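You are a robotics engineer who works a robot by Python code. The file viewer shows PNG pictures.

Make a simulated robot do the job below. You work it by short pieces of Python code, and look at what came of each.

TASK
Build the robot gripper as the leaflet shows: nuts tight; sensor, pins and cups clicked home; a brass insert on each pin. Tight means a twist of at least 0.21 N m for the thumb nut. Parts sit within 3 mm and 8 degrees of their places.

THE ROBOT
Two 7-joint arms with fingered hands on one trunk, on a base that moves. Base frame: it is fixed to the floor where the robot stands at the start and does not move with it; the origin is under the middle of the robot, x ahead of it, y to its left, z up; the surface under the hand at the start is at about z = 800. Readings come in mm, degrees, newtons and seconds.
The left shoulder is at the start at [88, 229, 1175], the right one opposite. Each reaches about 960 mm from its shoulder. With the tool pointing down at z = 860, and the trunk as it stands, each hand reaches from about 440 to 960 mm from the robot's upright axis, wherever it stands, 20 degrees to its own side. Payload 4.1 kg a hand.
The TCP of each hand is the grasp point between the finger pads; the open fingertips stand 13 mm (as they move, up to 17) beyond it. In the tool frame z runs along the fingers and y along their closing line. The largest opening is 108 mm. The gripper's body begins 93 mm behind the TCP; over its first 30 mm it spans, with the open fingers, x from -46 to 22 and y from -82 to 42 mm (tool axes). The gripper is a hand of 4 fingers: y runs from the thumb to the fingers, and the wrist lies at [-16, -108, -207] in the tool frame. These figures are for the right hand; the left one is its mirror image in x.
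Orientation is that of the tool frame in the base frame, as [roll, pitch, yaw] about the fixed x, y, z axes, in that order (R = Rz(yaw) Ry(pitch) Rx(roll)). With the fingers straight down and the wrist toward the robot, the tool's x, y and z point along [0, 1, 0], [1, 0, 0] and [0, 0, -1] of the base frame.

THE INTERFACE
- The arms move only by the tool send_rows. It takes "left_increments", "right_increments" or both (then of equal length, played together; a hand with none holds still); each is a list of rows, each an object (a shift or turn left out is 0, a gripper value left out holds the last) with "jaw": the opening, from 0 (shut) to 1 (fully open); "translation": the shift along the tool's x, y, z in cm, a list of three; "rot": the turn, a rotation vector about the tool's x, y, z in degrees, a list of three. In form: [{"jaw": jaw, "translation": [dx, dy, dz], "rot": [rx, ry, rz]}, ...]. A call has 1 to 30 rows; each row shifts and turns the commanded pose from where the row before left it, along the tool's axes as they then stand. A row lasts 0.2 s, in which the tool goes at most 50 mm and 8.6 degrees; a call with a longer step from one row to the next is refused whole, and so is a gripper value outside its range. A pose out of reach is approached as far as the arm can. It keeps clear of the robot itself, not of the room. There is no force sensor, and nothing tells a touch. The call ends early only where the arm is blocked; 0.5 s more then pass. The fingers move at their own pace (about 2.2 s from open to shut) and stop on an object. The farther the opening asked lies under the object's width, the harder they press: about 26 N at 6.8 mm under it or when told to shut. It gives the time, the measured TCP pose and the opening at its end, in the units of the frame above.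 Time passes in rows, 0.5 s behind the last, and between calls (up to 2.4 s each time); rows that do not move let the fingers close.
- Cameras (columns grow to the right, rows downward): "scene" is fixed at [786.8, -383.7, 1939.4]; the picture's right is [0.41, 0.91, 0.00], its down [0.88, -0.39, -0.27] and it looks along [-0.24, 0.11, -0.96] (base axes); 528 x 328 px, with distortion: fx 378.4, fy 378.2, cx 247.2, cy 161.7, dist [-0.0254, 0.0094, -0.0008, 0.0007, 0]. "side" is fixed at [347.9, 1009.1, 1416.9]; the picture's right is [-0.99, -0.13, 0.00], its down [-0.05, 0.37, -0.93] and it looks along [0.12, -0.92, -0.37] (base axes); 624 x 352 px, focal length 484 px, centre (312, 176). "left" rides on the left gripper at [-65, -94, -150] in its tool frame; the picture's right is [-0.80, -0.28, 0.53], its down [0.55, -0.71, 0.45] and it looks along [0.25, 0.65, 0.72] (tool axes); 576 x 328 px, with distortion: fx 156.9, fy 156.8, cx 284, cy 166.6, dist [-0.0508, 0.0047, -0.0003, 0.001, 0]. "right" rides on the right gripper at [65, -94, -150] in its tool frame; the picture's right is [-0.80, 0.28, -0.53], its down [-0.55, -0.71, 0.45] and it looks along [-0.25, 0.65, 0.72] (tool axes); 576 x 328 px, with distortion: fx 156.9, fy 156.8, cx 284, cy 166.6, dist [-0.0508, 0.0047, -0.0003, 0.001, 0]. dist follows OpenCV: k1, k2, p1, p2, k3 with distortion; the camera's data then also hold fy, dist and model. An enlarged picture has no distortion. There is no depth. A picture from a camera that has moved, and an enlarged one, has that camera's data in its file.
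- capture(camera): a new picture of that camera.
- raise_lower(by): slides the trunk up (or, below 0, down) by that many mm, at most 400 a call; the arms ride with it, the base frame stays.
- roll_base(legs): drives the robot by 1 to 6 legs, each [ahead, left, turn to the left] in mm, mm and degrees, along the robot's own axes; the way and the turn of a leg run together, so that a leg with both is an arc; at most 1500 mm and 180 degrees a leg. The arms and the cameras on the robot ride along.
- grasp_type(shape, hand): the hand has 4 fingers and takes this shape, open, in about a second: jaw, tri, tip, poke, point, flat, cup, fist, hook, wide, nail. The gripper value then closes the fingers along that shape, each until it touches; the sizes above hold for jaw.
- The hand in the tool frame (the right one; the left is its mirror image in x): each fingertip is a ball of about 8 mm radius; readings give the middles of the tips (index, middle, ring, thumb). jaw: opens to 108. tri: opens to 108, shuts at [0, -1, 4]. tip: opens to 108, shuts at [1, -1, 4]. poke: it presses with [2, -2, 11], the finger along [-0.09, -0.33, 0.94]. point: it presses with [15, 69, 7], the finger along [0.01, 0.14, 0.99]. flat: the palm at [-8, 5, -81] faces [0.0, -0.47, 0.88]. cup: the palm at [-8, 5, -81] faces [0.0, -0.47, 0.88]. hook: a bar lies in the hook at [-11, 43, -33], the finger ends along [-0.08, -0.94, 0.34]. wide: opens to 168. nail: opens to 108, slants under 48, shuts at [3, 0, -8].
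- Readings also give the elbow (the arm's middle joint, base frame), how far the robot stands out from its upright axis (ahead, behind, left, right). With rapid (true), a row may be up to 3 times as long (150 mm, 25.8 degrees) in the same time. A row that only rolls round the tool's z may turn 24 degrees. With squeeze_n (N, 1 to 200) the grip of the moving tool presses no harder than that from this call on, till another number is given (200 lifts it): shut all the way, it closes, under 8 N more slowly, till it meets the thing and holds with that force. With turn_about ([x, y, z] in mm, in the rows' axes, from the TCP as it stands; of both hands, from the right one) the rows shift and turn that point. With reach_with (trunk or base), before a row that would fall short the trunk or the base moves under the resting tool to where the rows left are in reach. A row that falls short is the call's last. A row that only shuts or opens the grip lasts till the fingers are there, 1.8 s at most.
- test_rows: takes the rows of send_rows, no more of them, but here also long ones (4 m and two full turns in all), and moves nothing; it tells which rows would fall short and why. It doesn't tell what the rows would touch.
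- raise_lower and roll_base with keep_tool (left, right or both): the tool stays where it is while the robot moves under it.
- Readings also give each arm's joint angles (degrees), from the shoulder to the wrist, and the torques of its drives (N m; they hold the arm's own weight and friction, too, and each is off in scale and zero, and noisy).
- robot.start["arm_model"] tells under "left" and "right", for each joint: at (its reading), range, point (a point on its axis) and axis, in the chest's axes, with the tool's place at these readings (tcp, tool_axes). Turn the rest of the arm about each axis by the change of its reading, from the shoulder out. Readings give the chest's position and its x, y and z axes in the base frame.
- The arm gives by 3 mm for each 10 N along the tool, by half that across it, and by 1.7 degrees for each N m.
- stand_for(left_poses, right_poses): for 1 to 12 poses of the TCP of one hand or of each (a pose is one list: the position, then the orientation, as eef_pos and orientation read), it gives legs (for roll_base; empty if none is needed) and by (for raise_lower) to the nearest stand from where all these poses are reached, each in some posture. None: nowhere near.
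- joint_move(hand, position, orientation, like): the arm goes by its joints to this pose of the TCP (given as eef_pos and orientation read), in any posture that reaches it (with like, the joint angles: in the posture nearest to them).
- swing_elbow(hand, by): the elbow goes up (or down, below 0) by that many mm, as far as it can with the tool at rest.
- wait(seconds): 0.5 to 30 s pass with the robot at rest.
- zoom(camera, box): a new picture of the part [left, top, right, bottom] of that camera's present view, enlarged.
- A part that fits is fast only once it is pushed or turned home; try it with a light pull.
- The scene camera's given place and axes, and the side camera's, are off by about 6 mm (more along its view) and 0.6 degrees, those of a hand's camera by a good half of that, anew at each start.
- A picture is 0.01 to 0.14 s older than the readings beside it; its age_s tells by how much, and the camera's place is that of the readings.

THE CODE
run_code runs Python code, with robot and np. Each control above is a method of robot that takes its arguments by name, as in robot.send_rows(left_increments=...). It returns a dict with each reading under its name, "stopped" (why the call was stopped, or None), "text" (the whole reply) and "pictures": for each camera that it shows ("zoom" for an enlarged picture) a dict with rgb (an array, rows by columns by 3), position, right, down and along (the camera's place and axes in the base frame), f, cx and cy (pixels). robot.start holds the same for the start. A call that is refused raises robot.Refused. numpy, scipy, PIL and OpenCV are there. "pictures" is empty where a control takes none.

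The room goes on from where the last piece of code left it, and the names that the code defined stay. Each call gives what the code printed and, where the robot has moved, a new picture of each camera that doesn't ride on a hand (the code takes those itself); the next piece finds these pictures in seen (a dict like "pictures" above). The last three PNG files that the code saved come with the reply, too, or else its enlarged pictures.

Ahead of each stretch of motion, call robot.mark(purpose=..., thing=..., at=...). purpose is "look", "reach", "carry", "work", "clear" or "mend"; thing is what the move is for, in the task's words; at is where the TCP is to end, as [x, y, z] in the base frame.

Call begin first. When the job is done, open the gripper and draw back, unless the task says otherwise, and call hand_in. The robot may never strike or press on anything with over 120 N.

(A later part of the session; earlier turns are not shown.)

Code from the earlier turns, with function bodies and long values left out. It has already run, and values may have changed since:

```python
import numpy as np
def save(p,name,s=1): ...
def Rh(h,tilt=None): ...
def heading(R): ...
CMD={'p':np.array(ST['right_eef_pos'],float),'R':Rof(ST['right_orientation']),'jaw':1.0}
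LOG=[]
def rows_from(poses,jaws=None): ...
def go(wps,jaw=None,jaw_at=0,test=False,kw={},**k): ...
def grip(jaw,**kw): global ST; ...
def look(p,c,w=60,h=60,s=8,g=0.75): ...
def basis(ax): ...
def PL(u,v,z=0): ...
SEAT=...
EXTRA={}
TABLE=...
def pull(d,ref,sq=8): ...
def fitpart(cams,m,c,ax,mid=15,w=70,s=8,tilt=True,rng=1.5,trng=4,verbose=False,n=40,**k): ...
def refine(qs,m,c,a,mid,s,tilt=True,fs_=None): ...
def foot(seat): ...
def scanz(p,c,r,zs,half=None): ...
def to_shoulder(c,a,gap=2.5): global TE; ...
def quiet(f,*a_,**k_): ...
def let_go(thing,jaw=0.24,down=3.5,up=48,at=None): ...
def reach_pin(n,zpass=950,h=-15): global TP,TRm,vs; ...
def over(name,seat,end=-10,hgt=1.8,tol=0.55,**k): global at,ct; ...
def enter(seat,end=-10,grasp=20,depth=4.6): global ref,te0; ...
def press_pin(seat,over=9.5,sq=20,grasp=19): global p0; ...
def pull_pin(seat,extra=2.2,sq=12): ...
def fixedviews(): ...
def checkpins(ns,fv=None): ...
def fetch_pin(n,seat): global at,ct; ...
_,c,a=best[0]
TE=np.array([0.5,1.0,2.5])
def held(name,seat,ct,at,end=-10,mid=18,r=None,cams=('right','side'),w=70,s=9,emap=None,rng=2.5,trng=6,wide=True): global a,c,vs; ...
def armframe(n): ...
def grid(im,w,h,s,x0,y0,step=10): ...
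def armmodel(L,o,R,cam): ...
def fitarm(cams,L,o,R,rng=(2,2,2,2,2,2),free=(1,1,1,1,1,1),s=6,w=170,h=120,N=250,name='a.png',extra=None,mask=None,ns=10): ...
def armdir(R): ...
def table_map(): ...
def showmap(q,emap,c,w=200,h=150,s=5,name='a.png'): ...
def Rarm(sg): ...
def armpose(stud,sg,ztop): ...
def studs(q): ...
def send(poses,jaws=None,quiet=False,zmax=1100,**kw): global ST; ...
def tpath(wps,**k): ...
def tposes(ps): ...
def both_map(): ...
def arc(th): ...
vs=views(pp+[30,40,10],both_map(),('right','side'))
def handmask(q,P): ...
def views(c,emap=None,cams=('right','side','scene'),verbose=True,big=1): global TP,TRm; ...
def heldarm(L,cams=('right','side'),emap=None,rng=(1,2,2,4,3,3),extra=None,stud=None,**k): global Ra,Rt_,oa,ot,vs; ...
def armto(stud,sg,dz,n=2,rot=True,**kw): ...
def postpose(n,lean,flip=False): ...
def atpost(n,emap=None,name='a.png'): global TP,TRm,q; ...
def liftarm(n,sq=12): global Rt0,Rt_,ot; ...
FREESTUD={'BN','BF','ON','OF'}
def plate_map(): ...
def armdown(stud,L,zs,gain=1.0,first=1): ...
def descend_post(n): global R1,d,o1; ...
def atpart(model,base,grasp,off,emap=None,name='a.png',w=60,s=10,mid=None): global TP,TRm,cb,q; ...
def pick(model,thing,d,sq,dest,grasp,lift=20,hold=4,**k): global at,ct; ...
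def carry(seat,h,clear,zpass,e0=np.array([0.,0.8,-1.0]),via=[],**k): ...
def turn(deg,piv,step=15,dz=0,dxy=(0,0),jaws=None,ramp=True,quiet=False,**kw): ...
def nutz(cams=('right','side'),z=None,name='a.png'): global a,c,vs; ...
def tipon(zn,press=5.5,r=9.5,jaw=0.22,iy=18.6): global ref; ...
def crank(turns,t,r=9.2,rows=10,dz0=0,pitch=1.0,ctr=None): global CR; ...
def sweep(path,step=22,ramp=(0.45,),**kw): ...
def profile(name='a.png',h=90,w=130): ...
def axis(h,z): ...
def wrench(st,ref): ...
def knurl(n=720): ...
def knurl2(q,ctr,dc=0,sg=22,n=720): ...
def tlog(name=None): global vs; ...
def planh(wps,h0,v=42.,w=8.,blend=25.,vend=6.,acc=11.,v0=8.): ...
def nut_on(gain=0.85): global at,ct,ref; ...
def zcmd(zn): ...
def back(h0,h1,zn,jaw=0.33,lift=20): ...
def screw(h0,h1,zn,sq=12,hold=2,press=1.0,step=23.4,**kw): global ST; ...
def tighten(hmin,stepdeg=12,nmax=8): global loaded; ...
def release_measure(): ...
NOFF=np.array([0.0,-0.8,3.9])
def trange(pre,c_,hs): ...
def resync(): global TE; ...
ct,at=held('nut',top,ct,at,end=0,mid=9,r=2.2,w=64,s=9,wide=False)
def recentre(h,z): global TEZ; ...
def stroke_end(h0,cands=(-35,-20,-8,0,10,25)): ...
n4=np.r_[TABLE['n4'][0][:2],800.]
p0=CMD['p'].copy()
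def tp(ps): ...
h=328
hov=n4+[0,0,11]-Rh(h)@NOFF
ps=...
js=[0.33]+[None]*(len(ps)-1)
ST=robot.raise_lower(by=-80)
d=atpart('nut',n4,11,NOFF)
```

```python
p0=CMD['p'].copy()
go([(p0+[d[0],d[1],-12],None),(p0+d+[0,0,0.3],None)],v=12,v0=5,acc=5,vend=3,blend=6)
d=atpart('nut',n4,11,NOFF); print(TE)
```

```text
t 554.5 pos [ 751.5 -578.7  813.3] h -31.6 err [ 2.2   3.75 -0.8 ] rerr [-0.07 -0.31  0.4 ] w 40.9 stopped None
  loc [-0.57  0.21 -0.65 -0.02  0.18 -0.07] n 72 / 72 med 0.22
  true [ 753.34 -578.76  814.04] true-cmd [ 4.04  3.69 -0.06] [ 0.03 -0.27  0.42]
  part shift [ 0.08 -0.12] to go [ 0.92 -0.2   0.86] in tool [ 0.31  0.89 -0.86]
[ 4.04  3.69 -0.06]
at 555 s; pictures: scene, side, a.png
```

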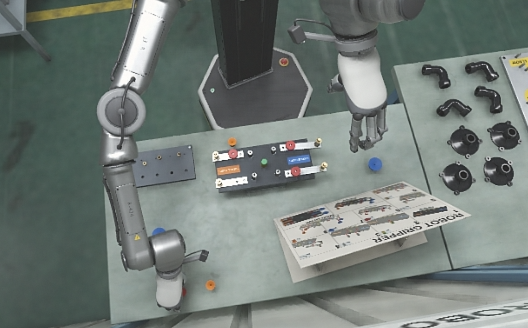

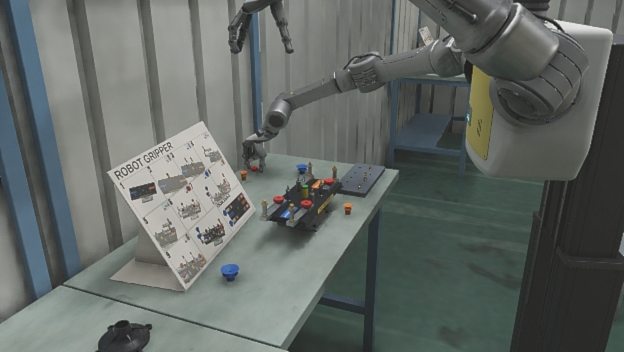

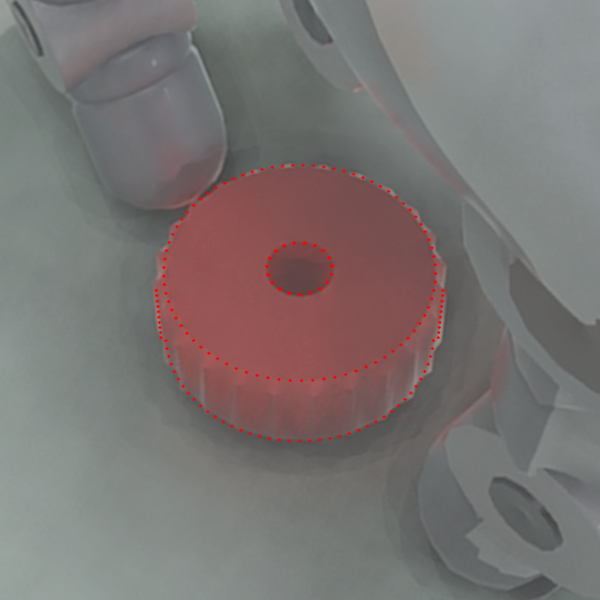

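```python
stud='sOF'; top=np.r_[SEAT[stud][:2],893.5]; seat=np.r_[SEAT[stud][:2],880.]
TABLE.pop('n4')
pick('nut','thumb nut',d*0.55,10,top+[0,0,15],11,lift=22,hold=3)
print(top)
```

```text
shut t 556.8 pos [ 751.5 -578.4  813.2] h -31.6 err [ 2.2   4.05 -0.9 ] rerr [-0.07 -0.31  0.4 ] w 21.2 stopped None
  tips [[1.3, 16.7, 3.6], [-8.5, -3.9, -61.4], [-26.7, -6.1, -69.3], [-1.2, -21.1, 2.3]]
 t 558.0 pos [ 751.5 -577.8  838. ] h -31.6 err [2.2  4.65 1.9 ] rerr [-0.13 -0.39  0.4 ] w 21.5 stopped None
[[1.3, 16.7, 3.6], [-9.2, -1.9, -64.0], [-27.1, -4.3, -71.4], [-1.2, -21.1, 2.3]]
  loc [ 0.77  0.71  0.03  0.04 -0.07  0.03] n 48 / 48 med 0.09
  true [ 752.44 -578.38  837.23] true-cmd [3.14 4.06 1.13] [-0.25 -0.25  0.33]
  end off [  0.21   0.86 -16.1 ] tilt [ 0.25 -0.17] in tool [ 0.86 -1.47 15.33] [-0.    0.01 -1.  ] scores [577, 577, 576, 576, 576]
[ 535.9  -309.41  893.5 ]
at 558 s; pictures: scene, side, a.png
```

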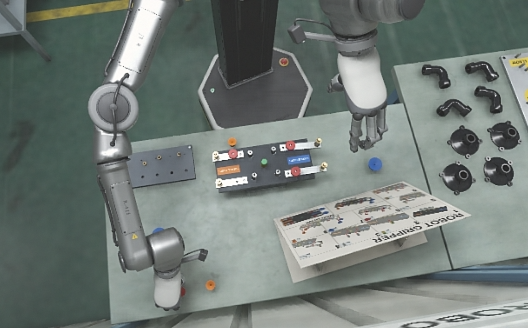

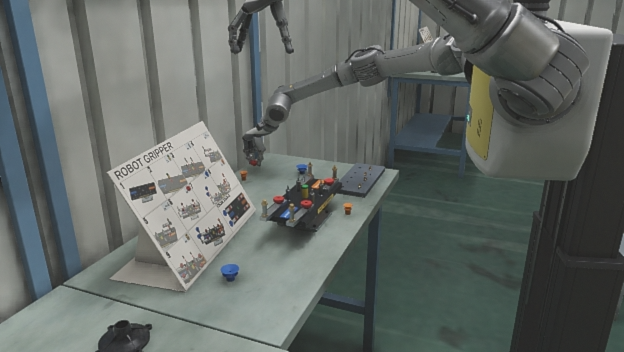

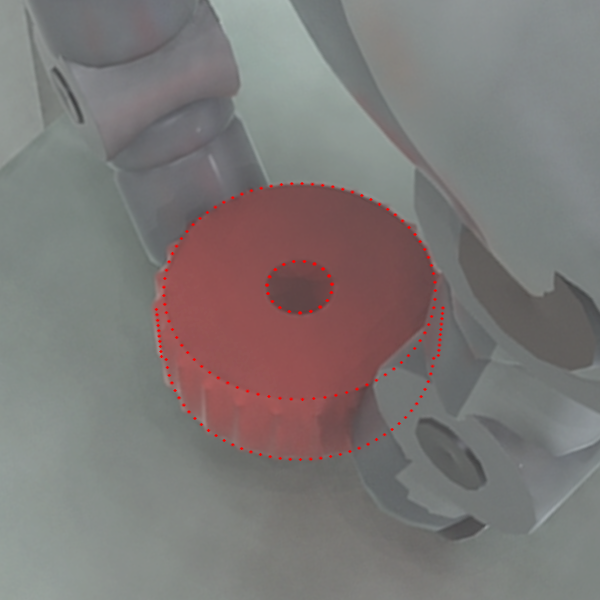

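```python
p0=CMD['p'].copy(); h0=328
for h in (402,390,375):
    hov=top+[0,0,5]-Rh(h)@ct-np.array([2.2,3.0,0.3])
    ps=planh([(np.r_[p0[:2]+[-25,30],962],h0+8),(np.r_[hov[:2],962],h),(hov,h)],h0,v=42,w=8.2,blend=[60,28],vend=5,v0=9,acc=10)
    print(h,end=' '); ok=tp(ps)
    if ok:
        pre=[ps[i] for i in np.linspace(0,len(ps)-1,7).round().astype(int)]
        trange(pre,np.r_[top[:2],897],range(h-20,-60,-20)); break
```

```text
402 16 right hand would fall short: row 11, 12, 13 (row 11: joint 7 at its end (1 is at the shoulder); short by 32.0 mm and 8.0 degrees; another posture of the arm reaches the last pose; with reach_with the robot looks for a place from which the rows are in reach)
390 15 every row is in reach
   370 -> ('short at', -10) (row 27: joint 5, 7 at its end (1 is at the shoulder); short by 1.0 mm and 7.0 d
at 558 s; pictures: scene, side
```

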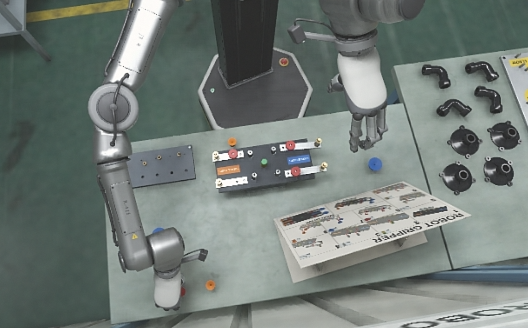

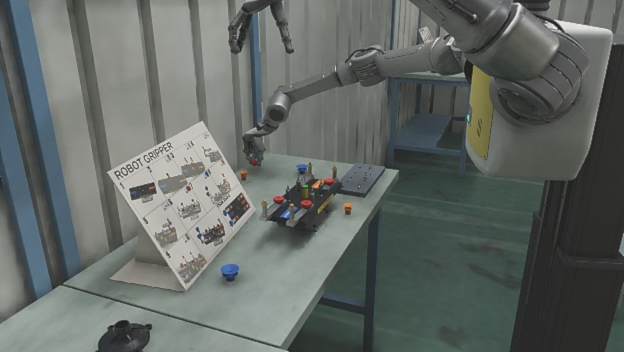

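```python
robot.mark(purpose="carry",thing="thumb nut",at=[float(v) for v in hov])
send(ps); print(ST['right_joint angles'],ST['right_fingertips'])
ct,at=held('nut',top,ct,at,end=0,mid=9,w=64,s=9); print(TE)
```

```text
t 561.5 pos [ 535.9 -308.7  913.9] h 30.5 err [0.49 3.72 0.37] rerr [ 0.19 -0.12  0.5 ] w 21.6 stopped None
[58.2, 83.7, -80.7, 110.0, -108.4, 27.7, -160.7] [[1.3, 16.7, 3.6], [-9.2, -1.9, -64.0], [-27.1, -4.3, -71.4], [-0.7, -19.9, 3.7]]
  loc [ 0.74 -0.18  1.05  0.03  0.17 -0.07] n 588 / 760 med 0.55
  true [ 535.33 -308.11  914.04] true-cmd [-0.08  4.31  0.51] [0.28 0.02 0.37]
  end off [-3.38  1.62  6.6 ] tilt [1.58 0.01] in tool [ 1.64 -2.29 13.94] [-0.01  0.03 -1.  ] scores [1164, 1164, 1163, 1163, 1163]
[-0.08  4.31  0.51]
at 561 s; pictures: scene, side, a.png
```

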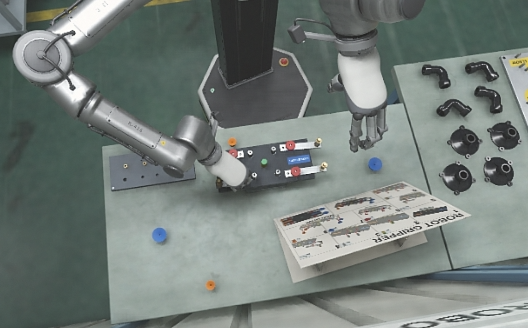

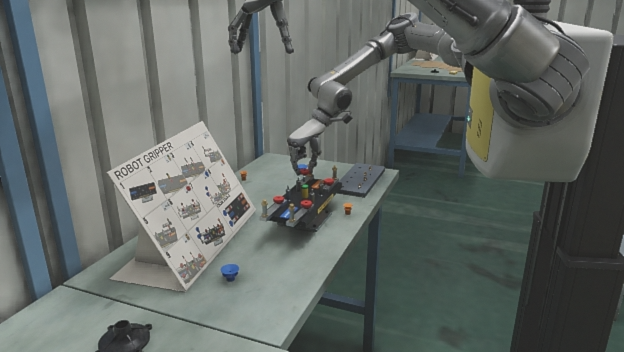

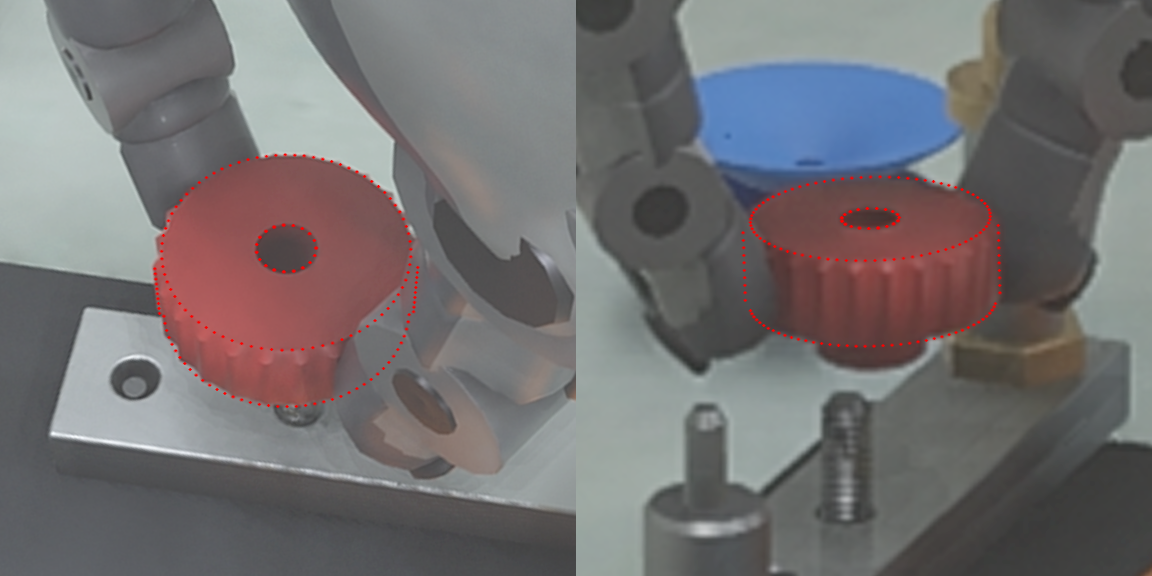

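```python
showmap(vs[0],plate_map(),PL(-20,0,10),w=300,h=200,s=4,name='b.png')
```

```text
at 561 s; pictures: b.png
```

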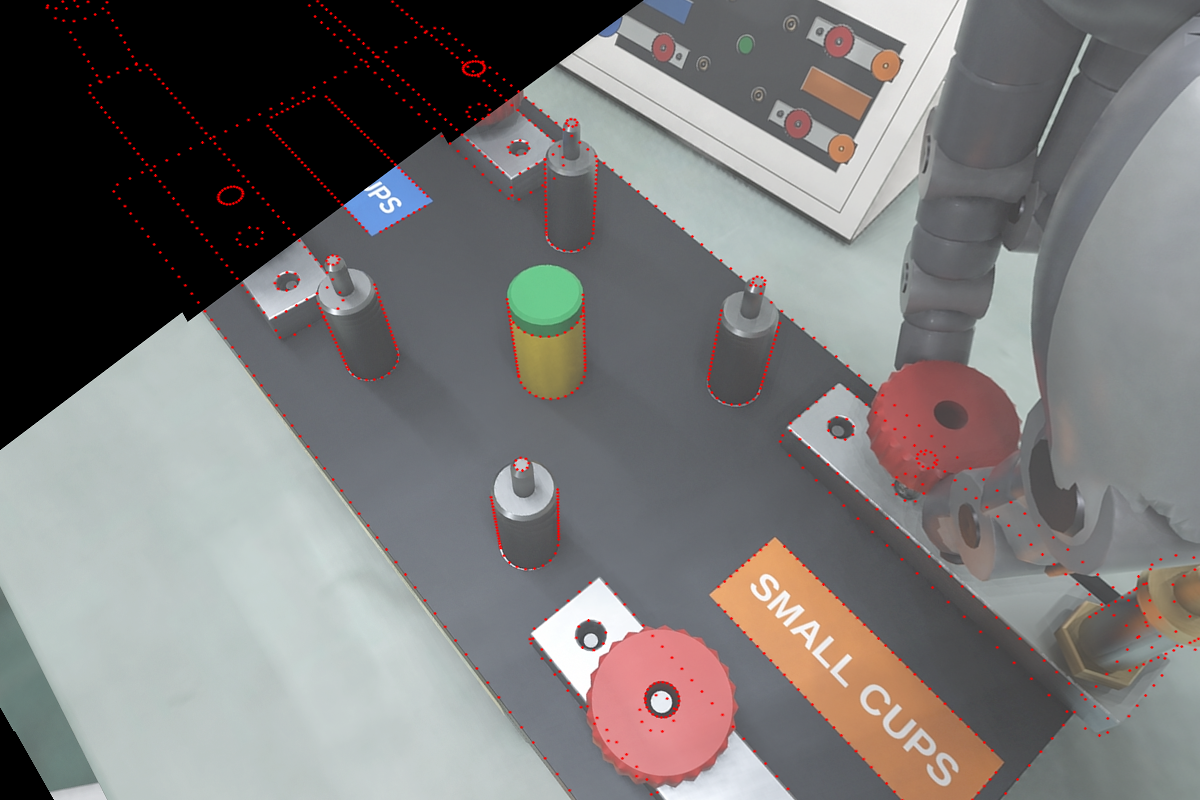

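```python
nut_on(gain=0.97); print(c-seat,TE)
```

```text
loc [-1.03  0.14  0.67  0.08  0.21 -0.04] n 491 / 660 med 0.60
  true [ 539.55 -310.67  903.79] true-cmd [0.86 3.32 0.36] [0.32 0.04 0.31]
  end off [ 0.16  0.07 -3.3 ] tilt [ 4.95 -5.42] in tool [ 2.84 -2.38 13.6 ] [-0.12  0.03 -0.99] scores [1215]
  F [ 1.26  1.22 -1.35]
  loc [-0.22  0.23 -0.97  0.04  0.18 -0.17] n 481 / 627 med 0.56
  true [ 538.82 -309.83  897.84] true-cmd [0.22 4.2  1.41] [0.34 0.05 0.35]
  end off [-0.35  0.15  4.09] tilt [ 0.75 -0.45] in tool [ 2.07 -2.56 13.75] [-0.01  0.01 -1.  ] scores [1177]
  F [ 2.51  0.91 -2.15]
[-0.35  0.15  4.09] [0.22 4.2  1.41]
at 564 s; pictures: scene, side, a.png
```

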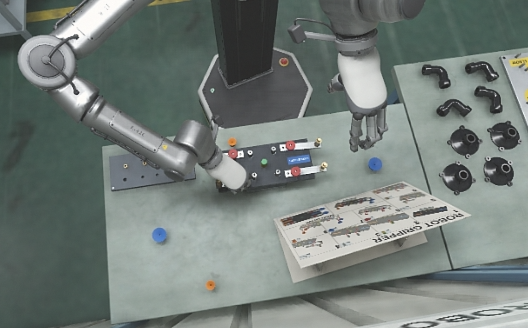

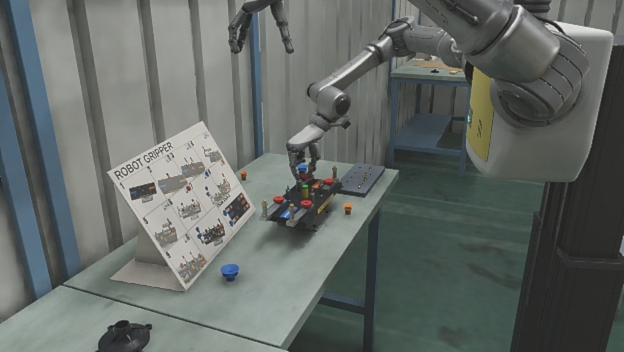

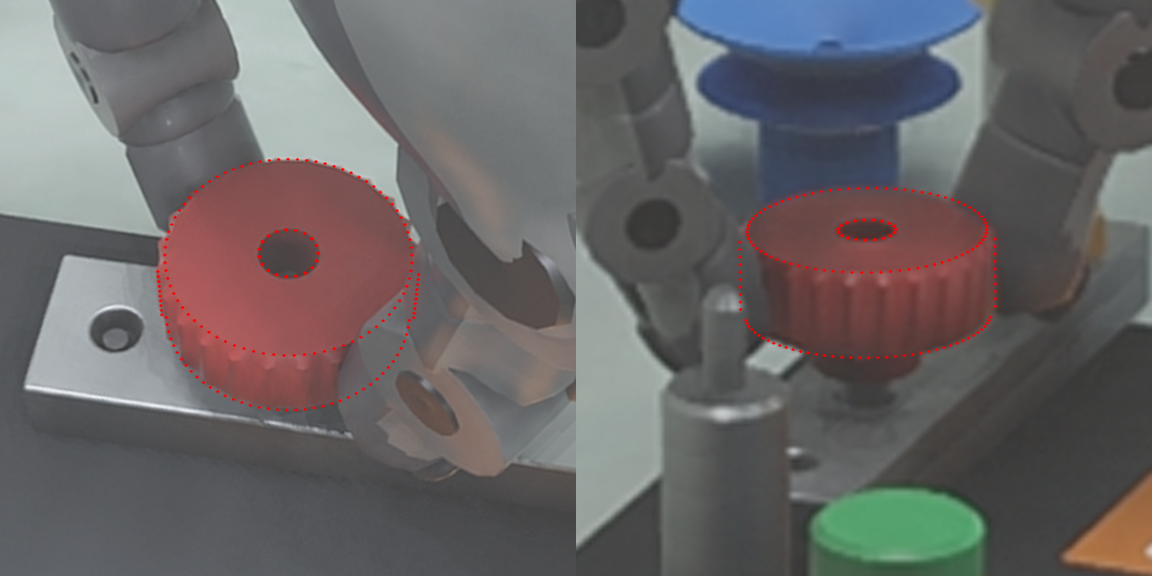

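```python
OFFH={400:(-0.3,-3.9),280:(-0.2,-3.5),191:(-0.2,-3.3),75:(-0.8,-3.5),-68:(-0.9,-3.5)}
PIV=np.array([1.6,-2.1,0]); TEZ=1.86; zn=4.05; tot=0
h1=stroke_end(390); print(h1)
robot.mark(purpose="work",thing="thumb nut",at=[float(v) for v in np.r_[seat[:2],896]])
screw(390,h1,zn,sq=0,press=0.5); tot+=390-h1
t=nutz(z=883.0); zn=c[2]-880; print(tot,zn,ST['right_joint angles'],ST['right_elbow'])
```

```text
-35
  nut [-0.09  0.21  3.02] in tool [-0.24 -2.53  0.49] h -35 TE [ 2.2   4.98 -0.71] tips [0.9, 16.2, 3.9] [-0.5, -21.2, 2.5] tq [-0.03, -2.14, -0.22]
425 3.017899488644616 [80.0, 68.3, -121.3, 131.3, 25.9, -74.5, 139.4] [349.2, -522.4, 1303.4]
at 571 s; pictures: scene, side, a.png
```

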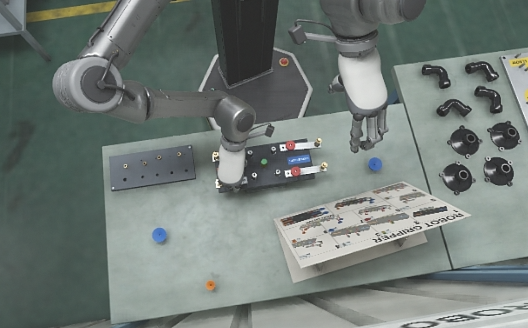

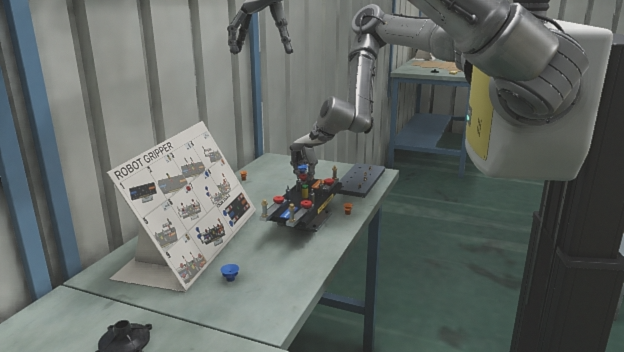

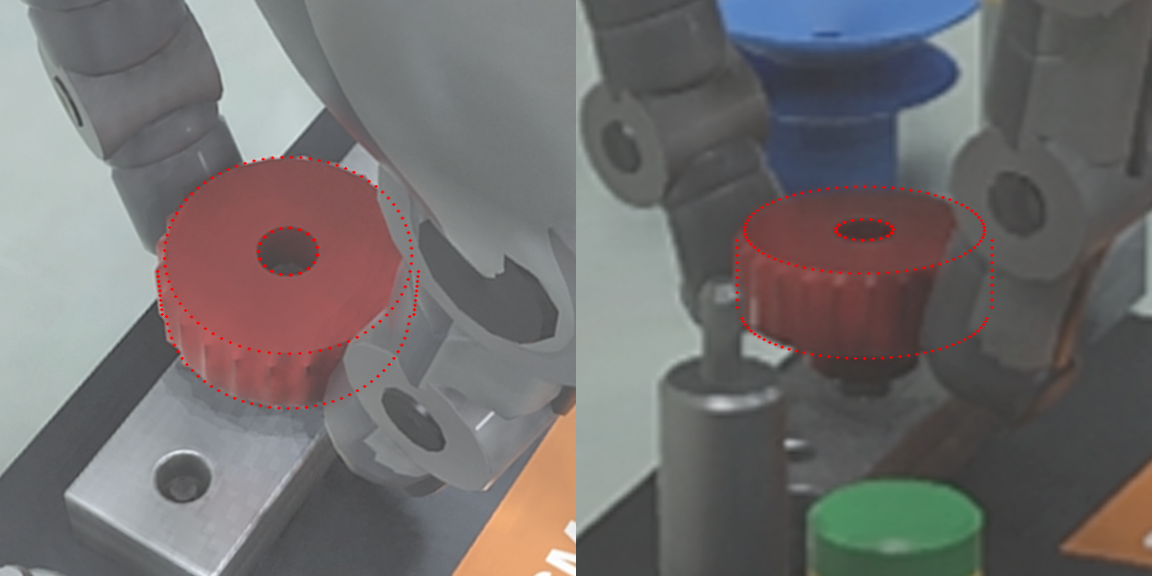

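```python
PIV=np.array([0,-1.,0]); TEZ=-0.3; zn=3.0
OFFH={400:(-0.5,-3.9),280:(-0.4,-3.6),191:(-0.6,-3.6),75:(-1.4,-4.2),-68:(-2.0,-4.8)}
back(-35,402,zn,jaw=0.33,lift=26)
t=recentre(402,880+zn); print(ST['right_joint angles'],ST['right_elbow'])
print(stroke_end(402))
save(np.hstack([look(v,seat+[0,0,12],90,90,6)['rgb'] for v in vs]),'b.png')
```

```text
nut [-0.27  0.02  2.86] in tool [ 1.33 -2.01  3.25] h 42 TE [ 1.86  3.61 -0.89] tips [-0.4, 26.0, 5.1] [-1.1, -24.8, 3.1] tq [0.45, -0.68, -0.05]
[101.8, 68.3, -140.4, 105.5, -131.9, -2.0, -126.8] [348.3, -495.0, 1401.4]
-35
at 578 s; pictures: scene, side, b.png
```

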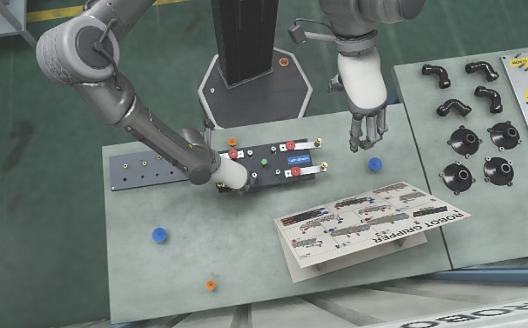

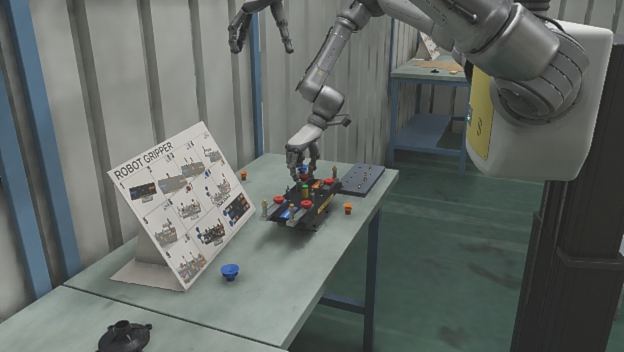

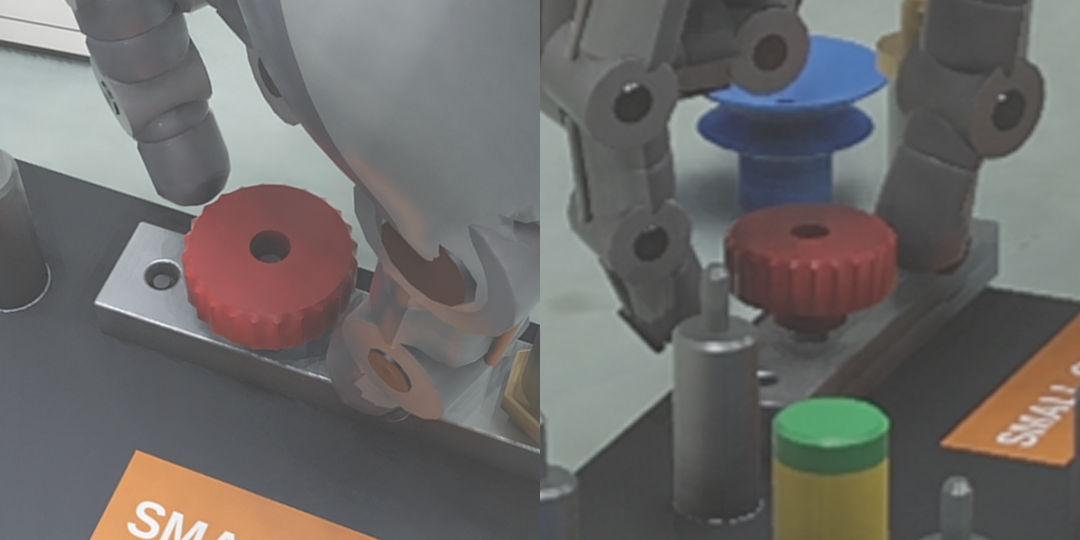

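```python
zn=2.86
screw(402,-35,zn,sq=10,press=0.3); tot+=437
t=nutz(z=881.7); zn=c[2]-880; print(tot,zn)
assert 1.2<zn<2.1 and abs(t[0])<3
back(-35,402,zn,jaw=0.33,lift=26)
t=recentre(402,880+zn); print(ST['right_joint angles'],ST['right_elbow'])
print(stroke_end(402))
save(np.hstack([look(v,seat+[0,0,12],90,90,6)['rgb'] for v in vs]),'b.png')
```

```text
nut [0.04 0.26 1.78] in tool [-0.23 -1.5   2.46] h -34 TE [ 3.26  4.67 -1.69] tips [-0.2, 17.2, 5.1] [-1.3, -19.9, 3.3] tq [-0.14, -1.42, -0.19]
862 1.7797672737232233
  nut [-0.27  0.05  1.71] in tool [-0.12 -1.94  2.72] h 42 TE [ 2.3   4.4  -1.94] tips [-0.2, 25.4, 3.7] [-2.0, -25.6, 3.6] tq [0.47, -0.72, -0.03]
[101.3, 69.0, -139.1, 106.4, -134.2, -0.6, -125.1] [341.8, -497.9, 1398.6]
-35
at 593 s; pictures: scene, side, a.png, b.png
```

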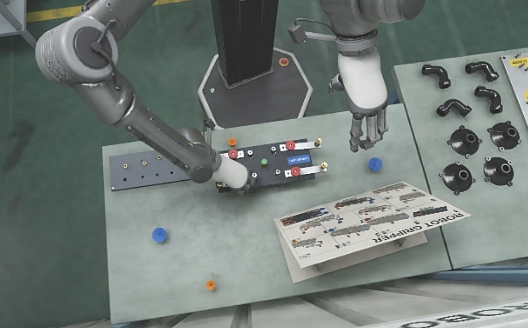

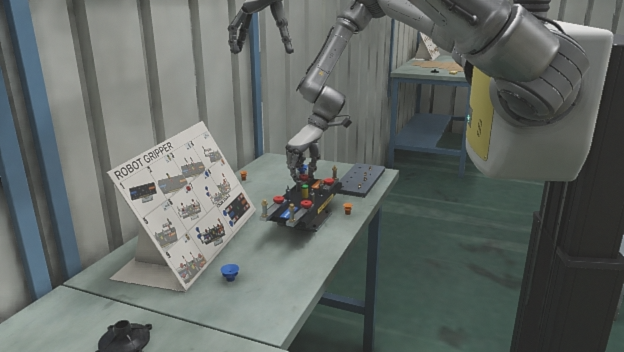

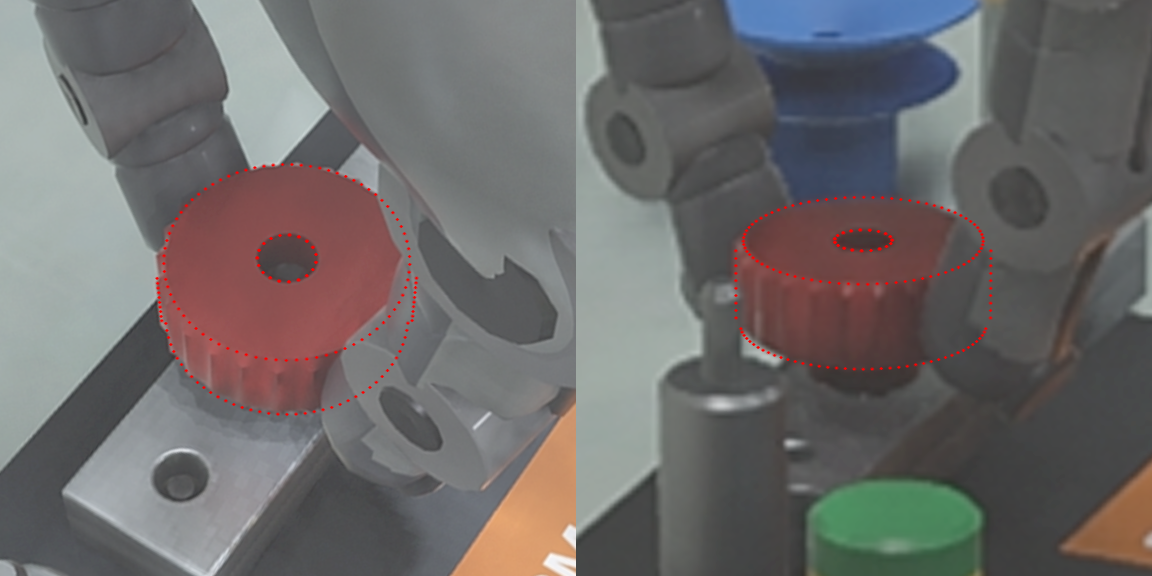

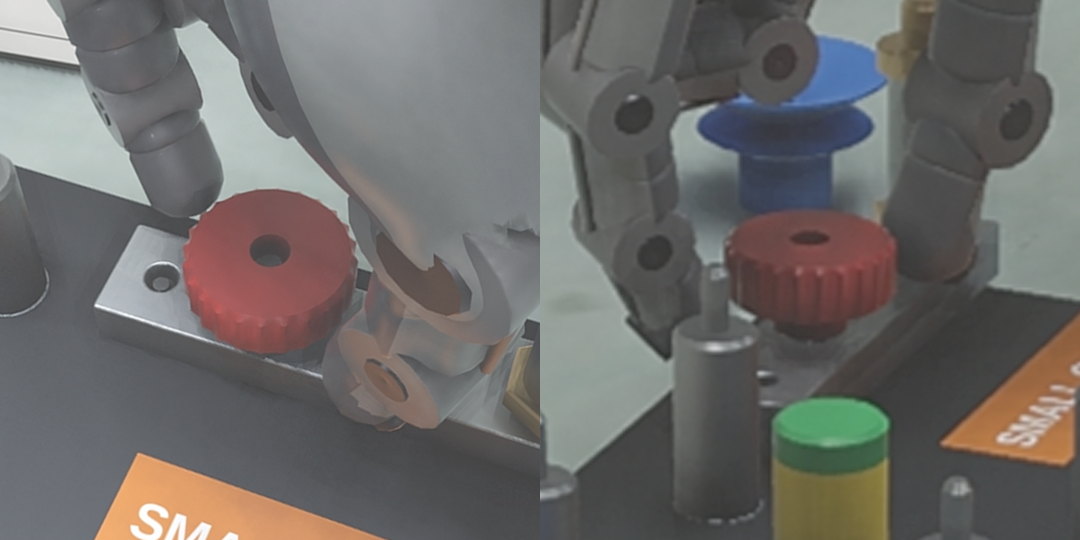

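```python
zn=1.71; TEZ-=0.4
screw(402,-35,zn,sq=10,press=0.2); tot+=437
t=nutz(z=880.5); zn=c[2]-880; print(tot,zn)
assert 0.2<zn<1.0 and abs(t[0])<3
TEZ-=0.5
back(-35,188,zn,jaw=0.33,lift=26)
t=recentre(188,880+zn); print(ST['right_joint angles'],ST['right_elbow'])
save(np.hstack([look(v,seat+[0,0,12],90,90,6)['rgb'] for v in vs]),'b.png')
```

```text
nut [0.09 0.09 0.5 ] in tool [ 1.11 -1.64  4.18] h -35 TE [ 2.97  3.69 -1.66] tips [0.4, 17.8, 3.5] [-1.4, -19.7, 2.5] tq [-0.4, -1.82, -0.15]
1299 0.49829337771268456
  nut [-0.12 -0.02  0.54] in tool [-1.27 -2.66  4.16] h -172 TE [ 0.16  2.31 -2.34] tips [-0.5, 25.2, 6.5] [-1.7, -26.2, 3.5] tq [0.95, 0.78, 0.02]
[87.7, 51.6, -123.2, 75.4, -52.6, 82.0, 14.2] [420.9, -428.4, 1311.9]
at 606 s; pictures: scene, side, a.png, b.png
```

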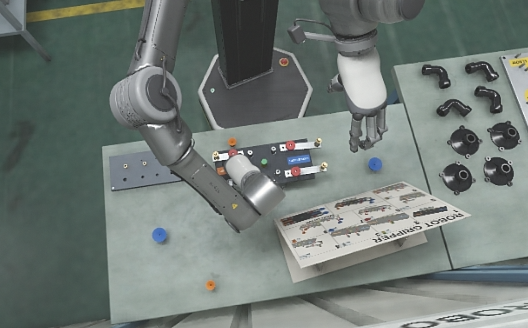

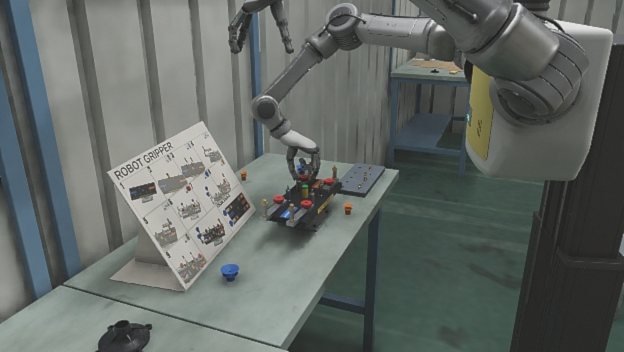

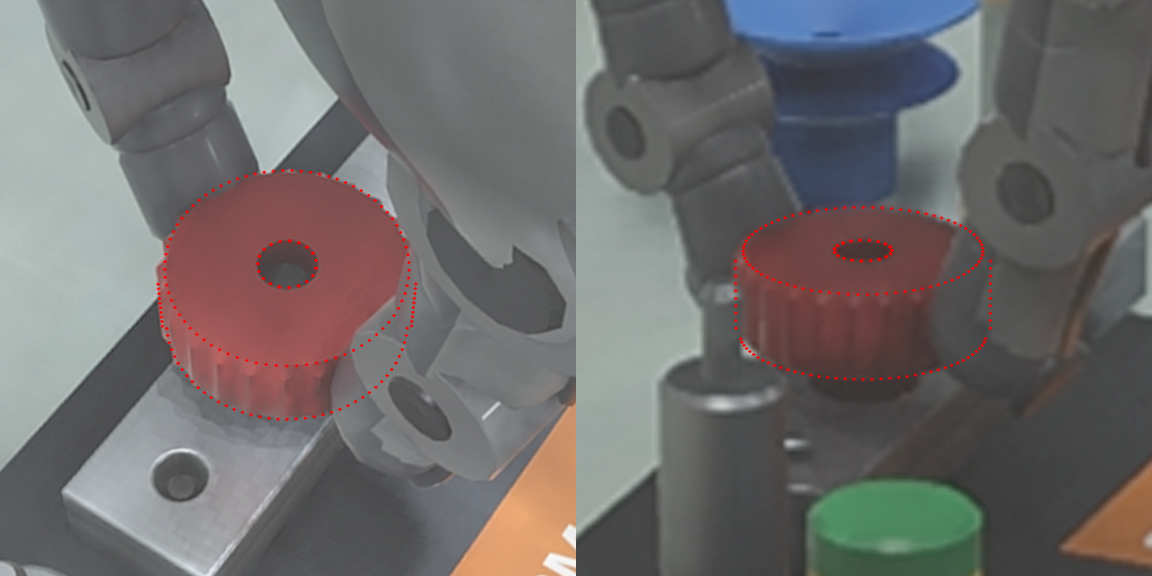

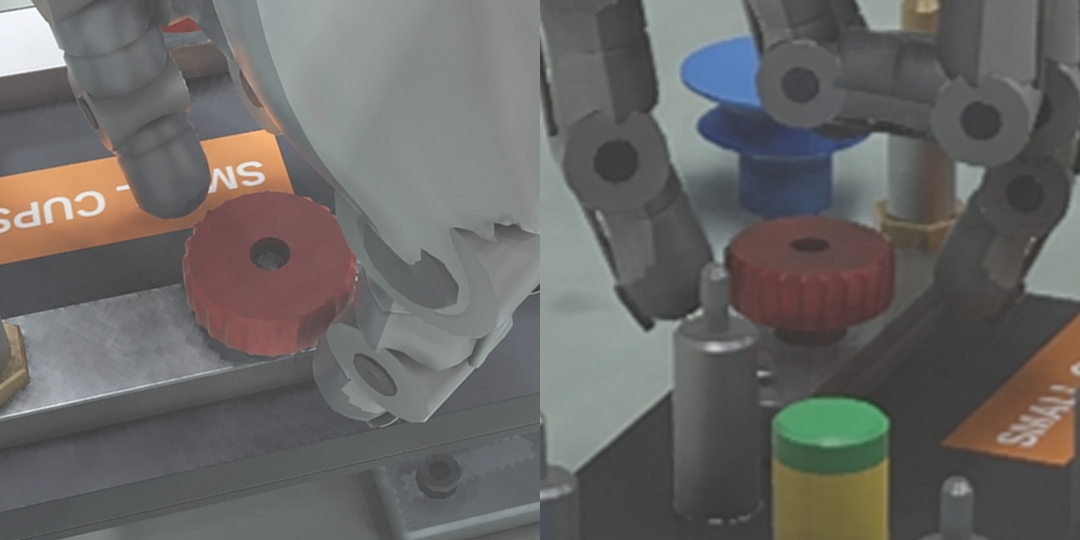

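```python
print(OFFH)
OFFH[75]=(-2.0,-3.1); OFFH[-68]=(-3.0,-3.7); zn=0.52
screw(188,30,zn,sq=10,press=0.0); tot+=158
t=nutz(z=880.1); zn=c[2]-880; print(tot,zn,ST['right_joint angles'])
```

```text
{400: (np.float64(-1.7966528393822592), np.float64(-3.528595599087782)), 280: (np.float64(-0.796904451768642), np.float64(-3.0621919800584063)), 191: (np.float64(-0.41467962556993787), np.float64(-2.4655419450757545)), 75: (np.float64(-1.7969044517686417), np.float64(-3.662191980058406)), -68: (np.float64(-2.396904451768642), np.float64(-4.262191980058406))}
  nut [-0.16  0.    0.01] in tool [-0.3  -1.37  3.57] h 30 TE [ 2.32  3.73 -2.54] tips [-0.4, 18.8, 5.0] [-0.6, -20.1, 2.7] tq [-0.05, -0.71, -0.14]
1457 0.014999750161905467 [83.8, 79.8, -130.9, 117.9, -8.8, -17.1, 103.7]
at 610 s; pictures: scene, side, a.png
```

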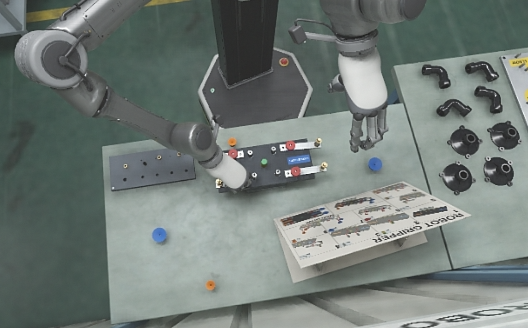

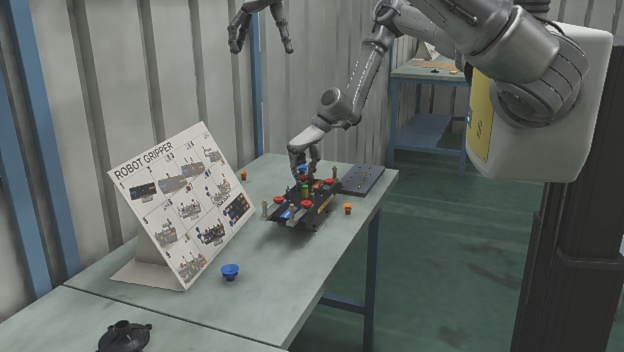

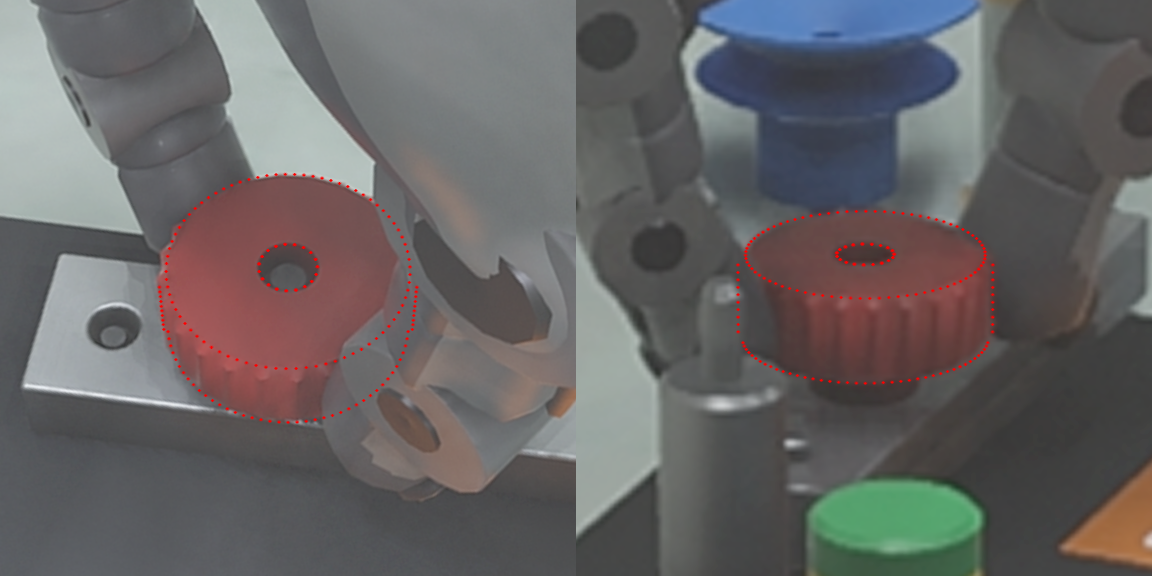

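```python
FREESTUD.discard('OF'); EXTRA['nOF']=(np.r_[seat[:2],896.1],3.2)
for (p_,R_),s_ in LOG:
    if s_['right_shape']=='tri' and s_['t']>380:
        pm=np.array(s_['right_eef_pos']); k_=min(('sBF','sBN'),key=lambda k:np.linalg.norm(SEAT[k][:2]-pm[:2]))
        f=np.array(s_['right_fingertips'])
        print(s_['t'],k_,'h %.0f'%heading(R_),(R_.T@(np.r_[SEAT[k_][:2],891]-pm)).round(1),s_['right_width'],f[0],f[1],f[3],s_['right_joint torques'][4:])
```

```text
392.9 sBF h 60 [-0.6 -2.5  2.9] 38.4 [ 8.2 26.5  3.5] [-10.1  26.6   3.8] [ -2.4 -27.4   2.8] [0.23, -0.3, -0.02]
393.7 sBF h 60 [ 0.6 -1.3  3. ] 38.4 [ 8.2 26.5  3.5] [-10.1  26.6   3.8] [ -2.4 -27.4   2.8] [0.3, -0.39, -0.03]
397.1 sBF h 54 [ 1.9 -0.6  2.6] 16.9 [ 9.7 15.8  3.8] [-8.3 14.5  3.8] [ -0.9 -18.7   2.5] [0.28, -0.55, 0.08]
398.0 sBF h 48 [ 1.9 -0.7  2.6] 16.8 [ 9.7 15.8  3.8] [-8.3 14.5  3.8] [ -0.9 -18.7   2.5] [0.17, -0.79, 0.11]
398.9 sBF h 42 [ 1.6 -0.7  2.6] 16.3 [ 9.7 15.8  3.8] [-10.2  14.6   4. ] [ -0.9 -18.7   2.5] [0.18, -1.23, 0.13]
399.8 sBF h 36 [ 1.5 -0.9  2.6] 16.2 [10.  16.2  4.1] [-10.2  14.6   4. ] [ -0.9 -18.7   2.5] [-0.02, -1.62, 0.05]
400.7 sBF h 24 [ 1.3 -0.8  2.6] 16.3 [ 9.1 16.3  4.4] [-10.2  14.1   3.8] [ -0.9 -18.7   2.5] [-0.62, -1.59, 0.1]
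401.6 sBF h 12 [ 0.7 -1.6  2.5] 16.7 [ 9.  14.   4.3] [-11.1  14.5   3.4] [ -0.9 -18.7   2.5] [-1.14, -1.99, 0.24]
402.5 sBF h 0 [ 0.4 -1.5  2.6] 16.8 [ 9.  14.   4.3] [-11.1  14.5   3.4] [ -0.9 -18.7   2.5] [-1.44, -1.58, 0.25]
403.4 sBF h -12 [ 0.1 -1.4  2.4] 16.8 [ 9.  14.   4.3] [-11.1  14.5   3.4] [ -0.9 -18.7   2.5] [-1.35, -1.12, 0.24]
404.4 sBF h -24 [ 0.2 -1.5  2.6] 16.8 [ 9.  16.1  3.7] [-10.1  14.2   4.2] [ -0.9 -18.7   2.5] [-1.32, -1.67, 0.45]
405.3 sBF h -36 [ 0.7 -1.7  3.3] 16.7 [ 9.  16.1  3.7] [-10.1  14.2   4.2] [ -0.9 -18.7   2.5] [-2.04, -1.22, 0.51]
407.3 sBF h -36 [-0.9 -3.3  2.6] 37.8 [ 9.  26.2  3.8] [-8.8 25.6  4.1] [ -2.7 -27.2   3.2] [-1.16, -0.81, 0.06]
412.2 sBN h -122 [ 62.7 -22.1 -44.9] 37.2 [ 8.8 27.7  4.9] [-8.4 27.3  3.3] [ -1.7 -27.7   3.5] [0.83, 0.8, 0.08]
413.5 sBN h -122 [ 63.5 -19.2 -76.6] 37.2 [ 8.8 27.7  4.9] [-8.4 27.3  3.3] [ -1.7 -27.7   3.5] [0.87, 0.88, -0.04]
414.4 sBN h -122 [ 62.1 -20.7 -76.4] 37.2 [ 8.8 27.7  4.9] [-8.4 27.3  3.3] [ -1.7 -27.7   3.5] [0.86, 0.87, -0.02]
417.8 sBN h -122 [ 62.2 -21.1 -56.6] 20.6 [ 9.9 17.8  3.4] [-8.8 17.4  4.2] [ -0.2 -19.    3. ] [0.98, 1.01, -0.02]
420.1 sBN h -122 [ 0.8  1.  21.6] 21.4 [ 9.1 17.6  4.2] [-10.2  16.1   4.7] [ -0.2 -19.    3. ] [0.9, 0.82, -0.04]
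421.4 sBN h -122 [-0.1  0.2 13.2] 22.0 [ 9.1 17.6  4.2] [-10.7  15.5   4. ] [ -0.2 -19.    3. ] [0.81, 0.82, 0.04]
422.5 sBN h -122 [ 0.3 -0.4  7.1] 20.2 [ 8.8 16.3  4.2] [-9.1 16.4  4.1] [ -0.8 -19.9   3.1] [0.48, 1.12, -0.02]
426.0 sBN h -60 [ 1.2 -0.8  5.9] 21.9 [ 8.8 16.3  4.2] [-9.8 15.2  3.5] [ -0.8 -19.9   3.1] [-0.96, -1.23, 0.05]
432.9 sBN h 11 [ 1.5 -1.5  6.3] 37.4 [ 8.4 24.6  4.4] [-10.   25.8   4.5] [ -1.9 -27.    3.4] [-0.01, 0.37, 0.07]
440.1 sBN h -60 [ 1.9 -3.2  3.8] 19.0 [10.  15.4  3.5] [-8.7 12.4  3.4] [ -1.4 -21.1   3. ] [-2.17, -0.17, 0.27]
447.2 sBN h 11 [-0.3 -1.9  2.7] 37.1 [ 9.6 24.9  3.5] [-9.6 25.5  3.6] [ -3.3 -26.9   2.8] [-0.05, 0.48, 0.05]
454.2 sBN h -60 [-0.3 -0.6  1.4] 20.9 [10.2 16.   4.3] [-8.6 15.2  3. ] [ -0.7 -20.1   2.8] [-1.28, -1.0, 0.04]
461.3 sBN h 11 [ 0.7 -1.2  3.1] 36.4 [ 9.1 26.1  4.6] [-9.9 25.5  3.8] [ -2.3 -25.8   2.6] [-0.07, 0.29, 0.03]
467.1 sBN h 50 [ 2.8 -2.2  2. ] 17.3 [10.9 15.7  4.1] [-10.   14.4   3.9] [ -0.6 -18.5   3.5] [2.0, -0.49, 0.15]
468.2 sBN h 38 [ 3.2 -1.   1.8] 17.1 [ 9.4 16.2  4.2] [-9.9 12.3  3.4] [ -0.6 -18.5   3.5] [1.89, -0.91, 0.23]
469.1 sBN h 26 [ 3.4 -0.2  2.7] 16.8 [ 9.4 16.2  4.2] [-9.5 13.8  3.5] [ -0.6 -18.4   1.6] [2.34, -0.2, 0.35]
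471.1 sBN h 26 [ 0.7 -0.9  2.5] 37.4 [ 9.7 24.7  4. ] [-10.4  25.7   4.2] [ -2.2 -25.6   3.3] [1.24, -1.06, -0.02]
472.9 sBN h 71 [-0.5 -0.8  2.1] 37.4 [ 9.7 24.7  4. ] [-10.4  25.7   4.2] [ -2.2 -25.6   3.3] [1.63, -0.73, 0.06]
476.3 sBN h 59 [ 0.6 -0.5  2. ] 17.3 [ 9.3 13.6  4.4] [-8.8 14.5  3.8] [ -1.4 -20.2   3.4] [1.33, -0.37, 0.15]
477.2 sBN h 47 [ 0.8 -0.4  2. ] 17.2 [10.  15.   3.9] [-8.8 14.5  3.8] [ -1.  -18.8   1.8] [1.18, -0.4, 0.21]
478.1 sBN h 35 [-2.5 -0.9  2.7] 16.8 [10.8 13.6  4.8] [-9.1 16.   4.4] [ -1.  -18.8   1.8] [-0.12, -1.46, -0.12]
480.1 sBN h 35 [ 0.4 -1.5  3.6] 36.5 [ 9.1 25.3  3.9] [-9.2 25.9  3.4] [ -2.2 -26.6   3.2] [1.38, -0.97, 0.0]
481.5 sBN h 35 [ 0.3 -0.2 63.7] 36.5 [ 9.1 25.3  3.9] [-9.2 25.9  3.4] [ -2.2 -26.6   3.2] [1.15, -0.91, 0.06]
at 610 s; pictures: none, as the robot has not moved
```

```python
robot.mark(purpose="reach",thing="thumb nut",at=[float(v) for v in np.r_[seat[:2],893.8]])
p0=CMD['p'].copy(); R0=CMD['R']
ps=[(p0+[0,0,0.6],R0),(p0+[0,0,2],R0)]+[(p0+[0,0,z],R0) for z in (10,28,48,58)]
send(ps,[0.33]+[None]*5,quiet=True)
ST=robot.grasp_type(shape='tri',hand='right'); print(ST['right_width'],ST['right_eef_pos'])
grip(0.35)
pz=p0+[0,0,-0.6]
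go([(pz,None)],v=20,v0=8,acc=8,vend=4)
t=tlog('a.png'); print(TE)
```

```text
103.0 [534.4, -310.0, 953.6]
grip t 615.6 pos [ 534.4 -310.   953.7] h 30.2 err [-0.05  2.2  -1.42] rerr [ 0.1  -0.17  0.2 ] w 37.8 stopped None
  tips [[10.2, 25.6, 5.1], [-8.9, 26.6, 4.7], [-27.4, -7.7, -59.6], [-1.9, -26.5, 2.6]]
 t 617.0 pos [ 535.3 -309.   893.2] h 30.2 err [ 0.85  3.2  -3.32] rerr [ 0.1  -0.17  0.2 ] w 38.2 stopped None
h 30.1 lag 0.09 nut in tool [-1.1  0.2  3.1] knurl (6.1, 8, 78) (3.0, 21, 99) tips [ 8.7 26.6] [-8.9 26.6] [ -1.9 -26.5] J567 [-0.43, -0.16, 0.04]
[ 0.74  3.64 -2.41]
at 617 s; pictures: scene, side, a.png
```

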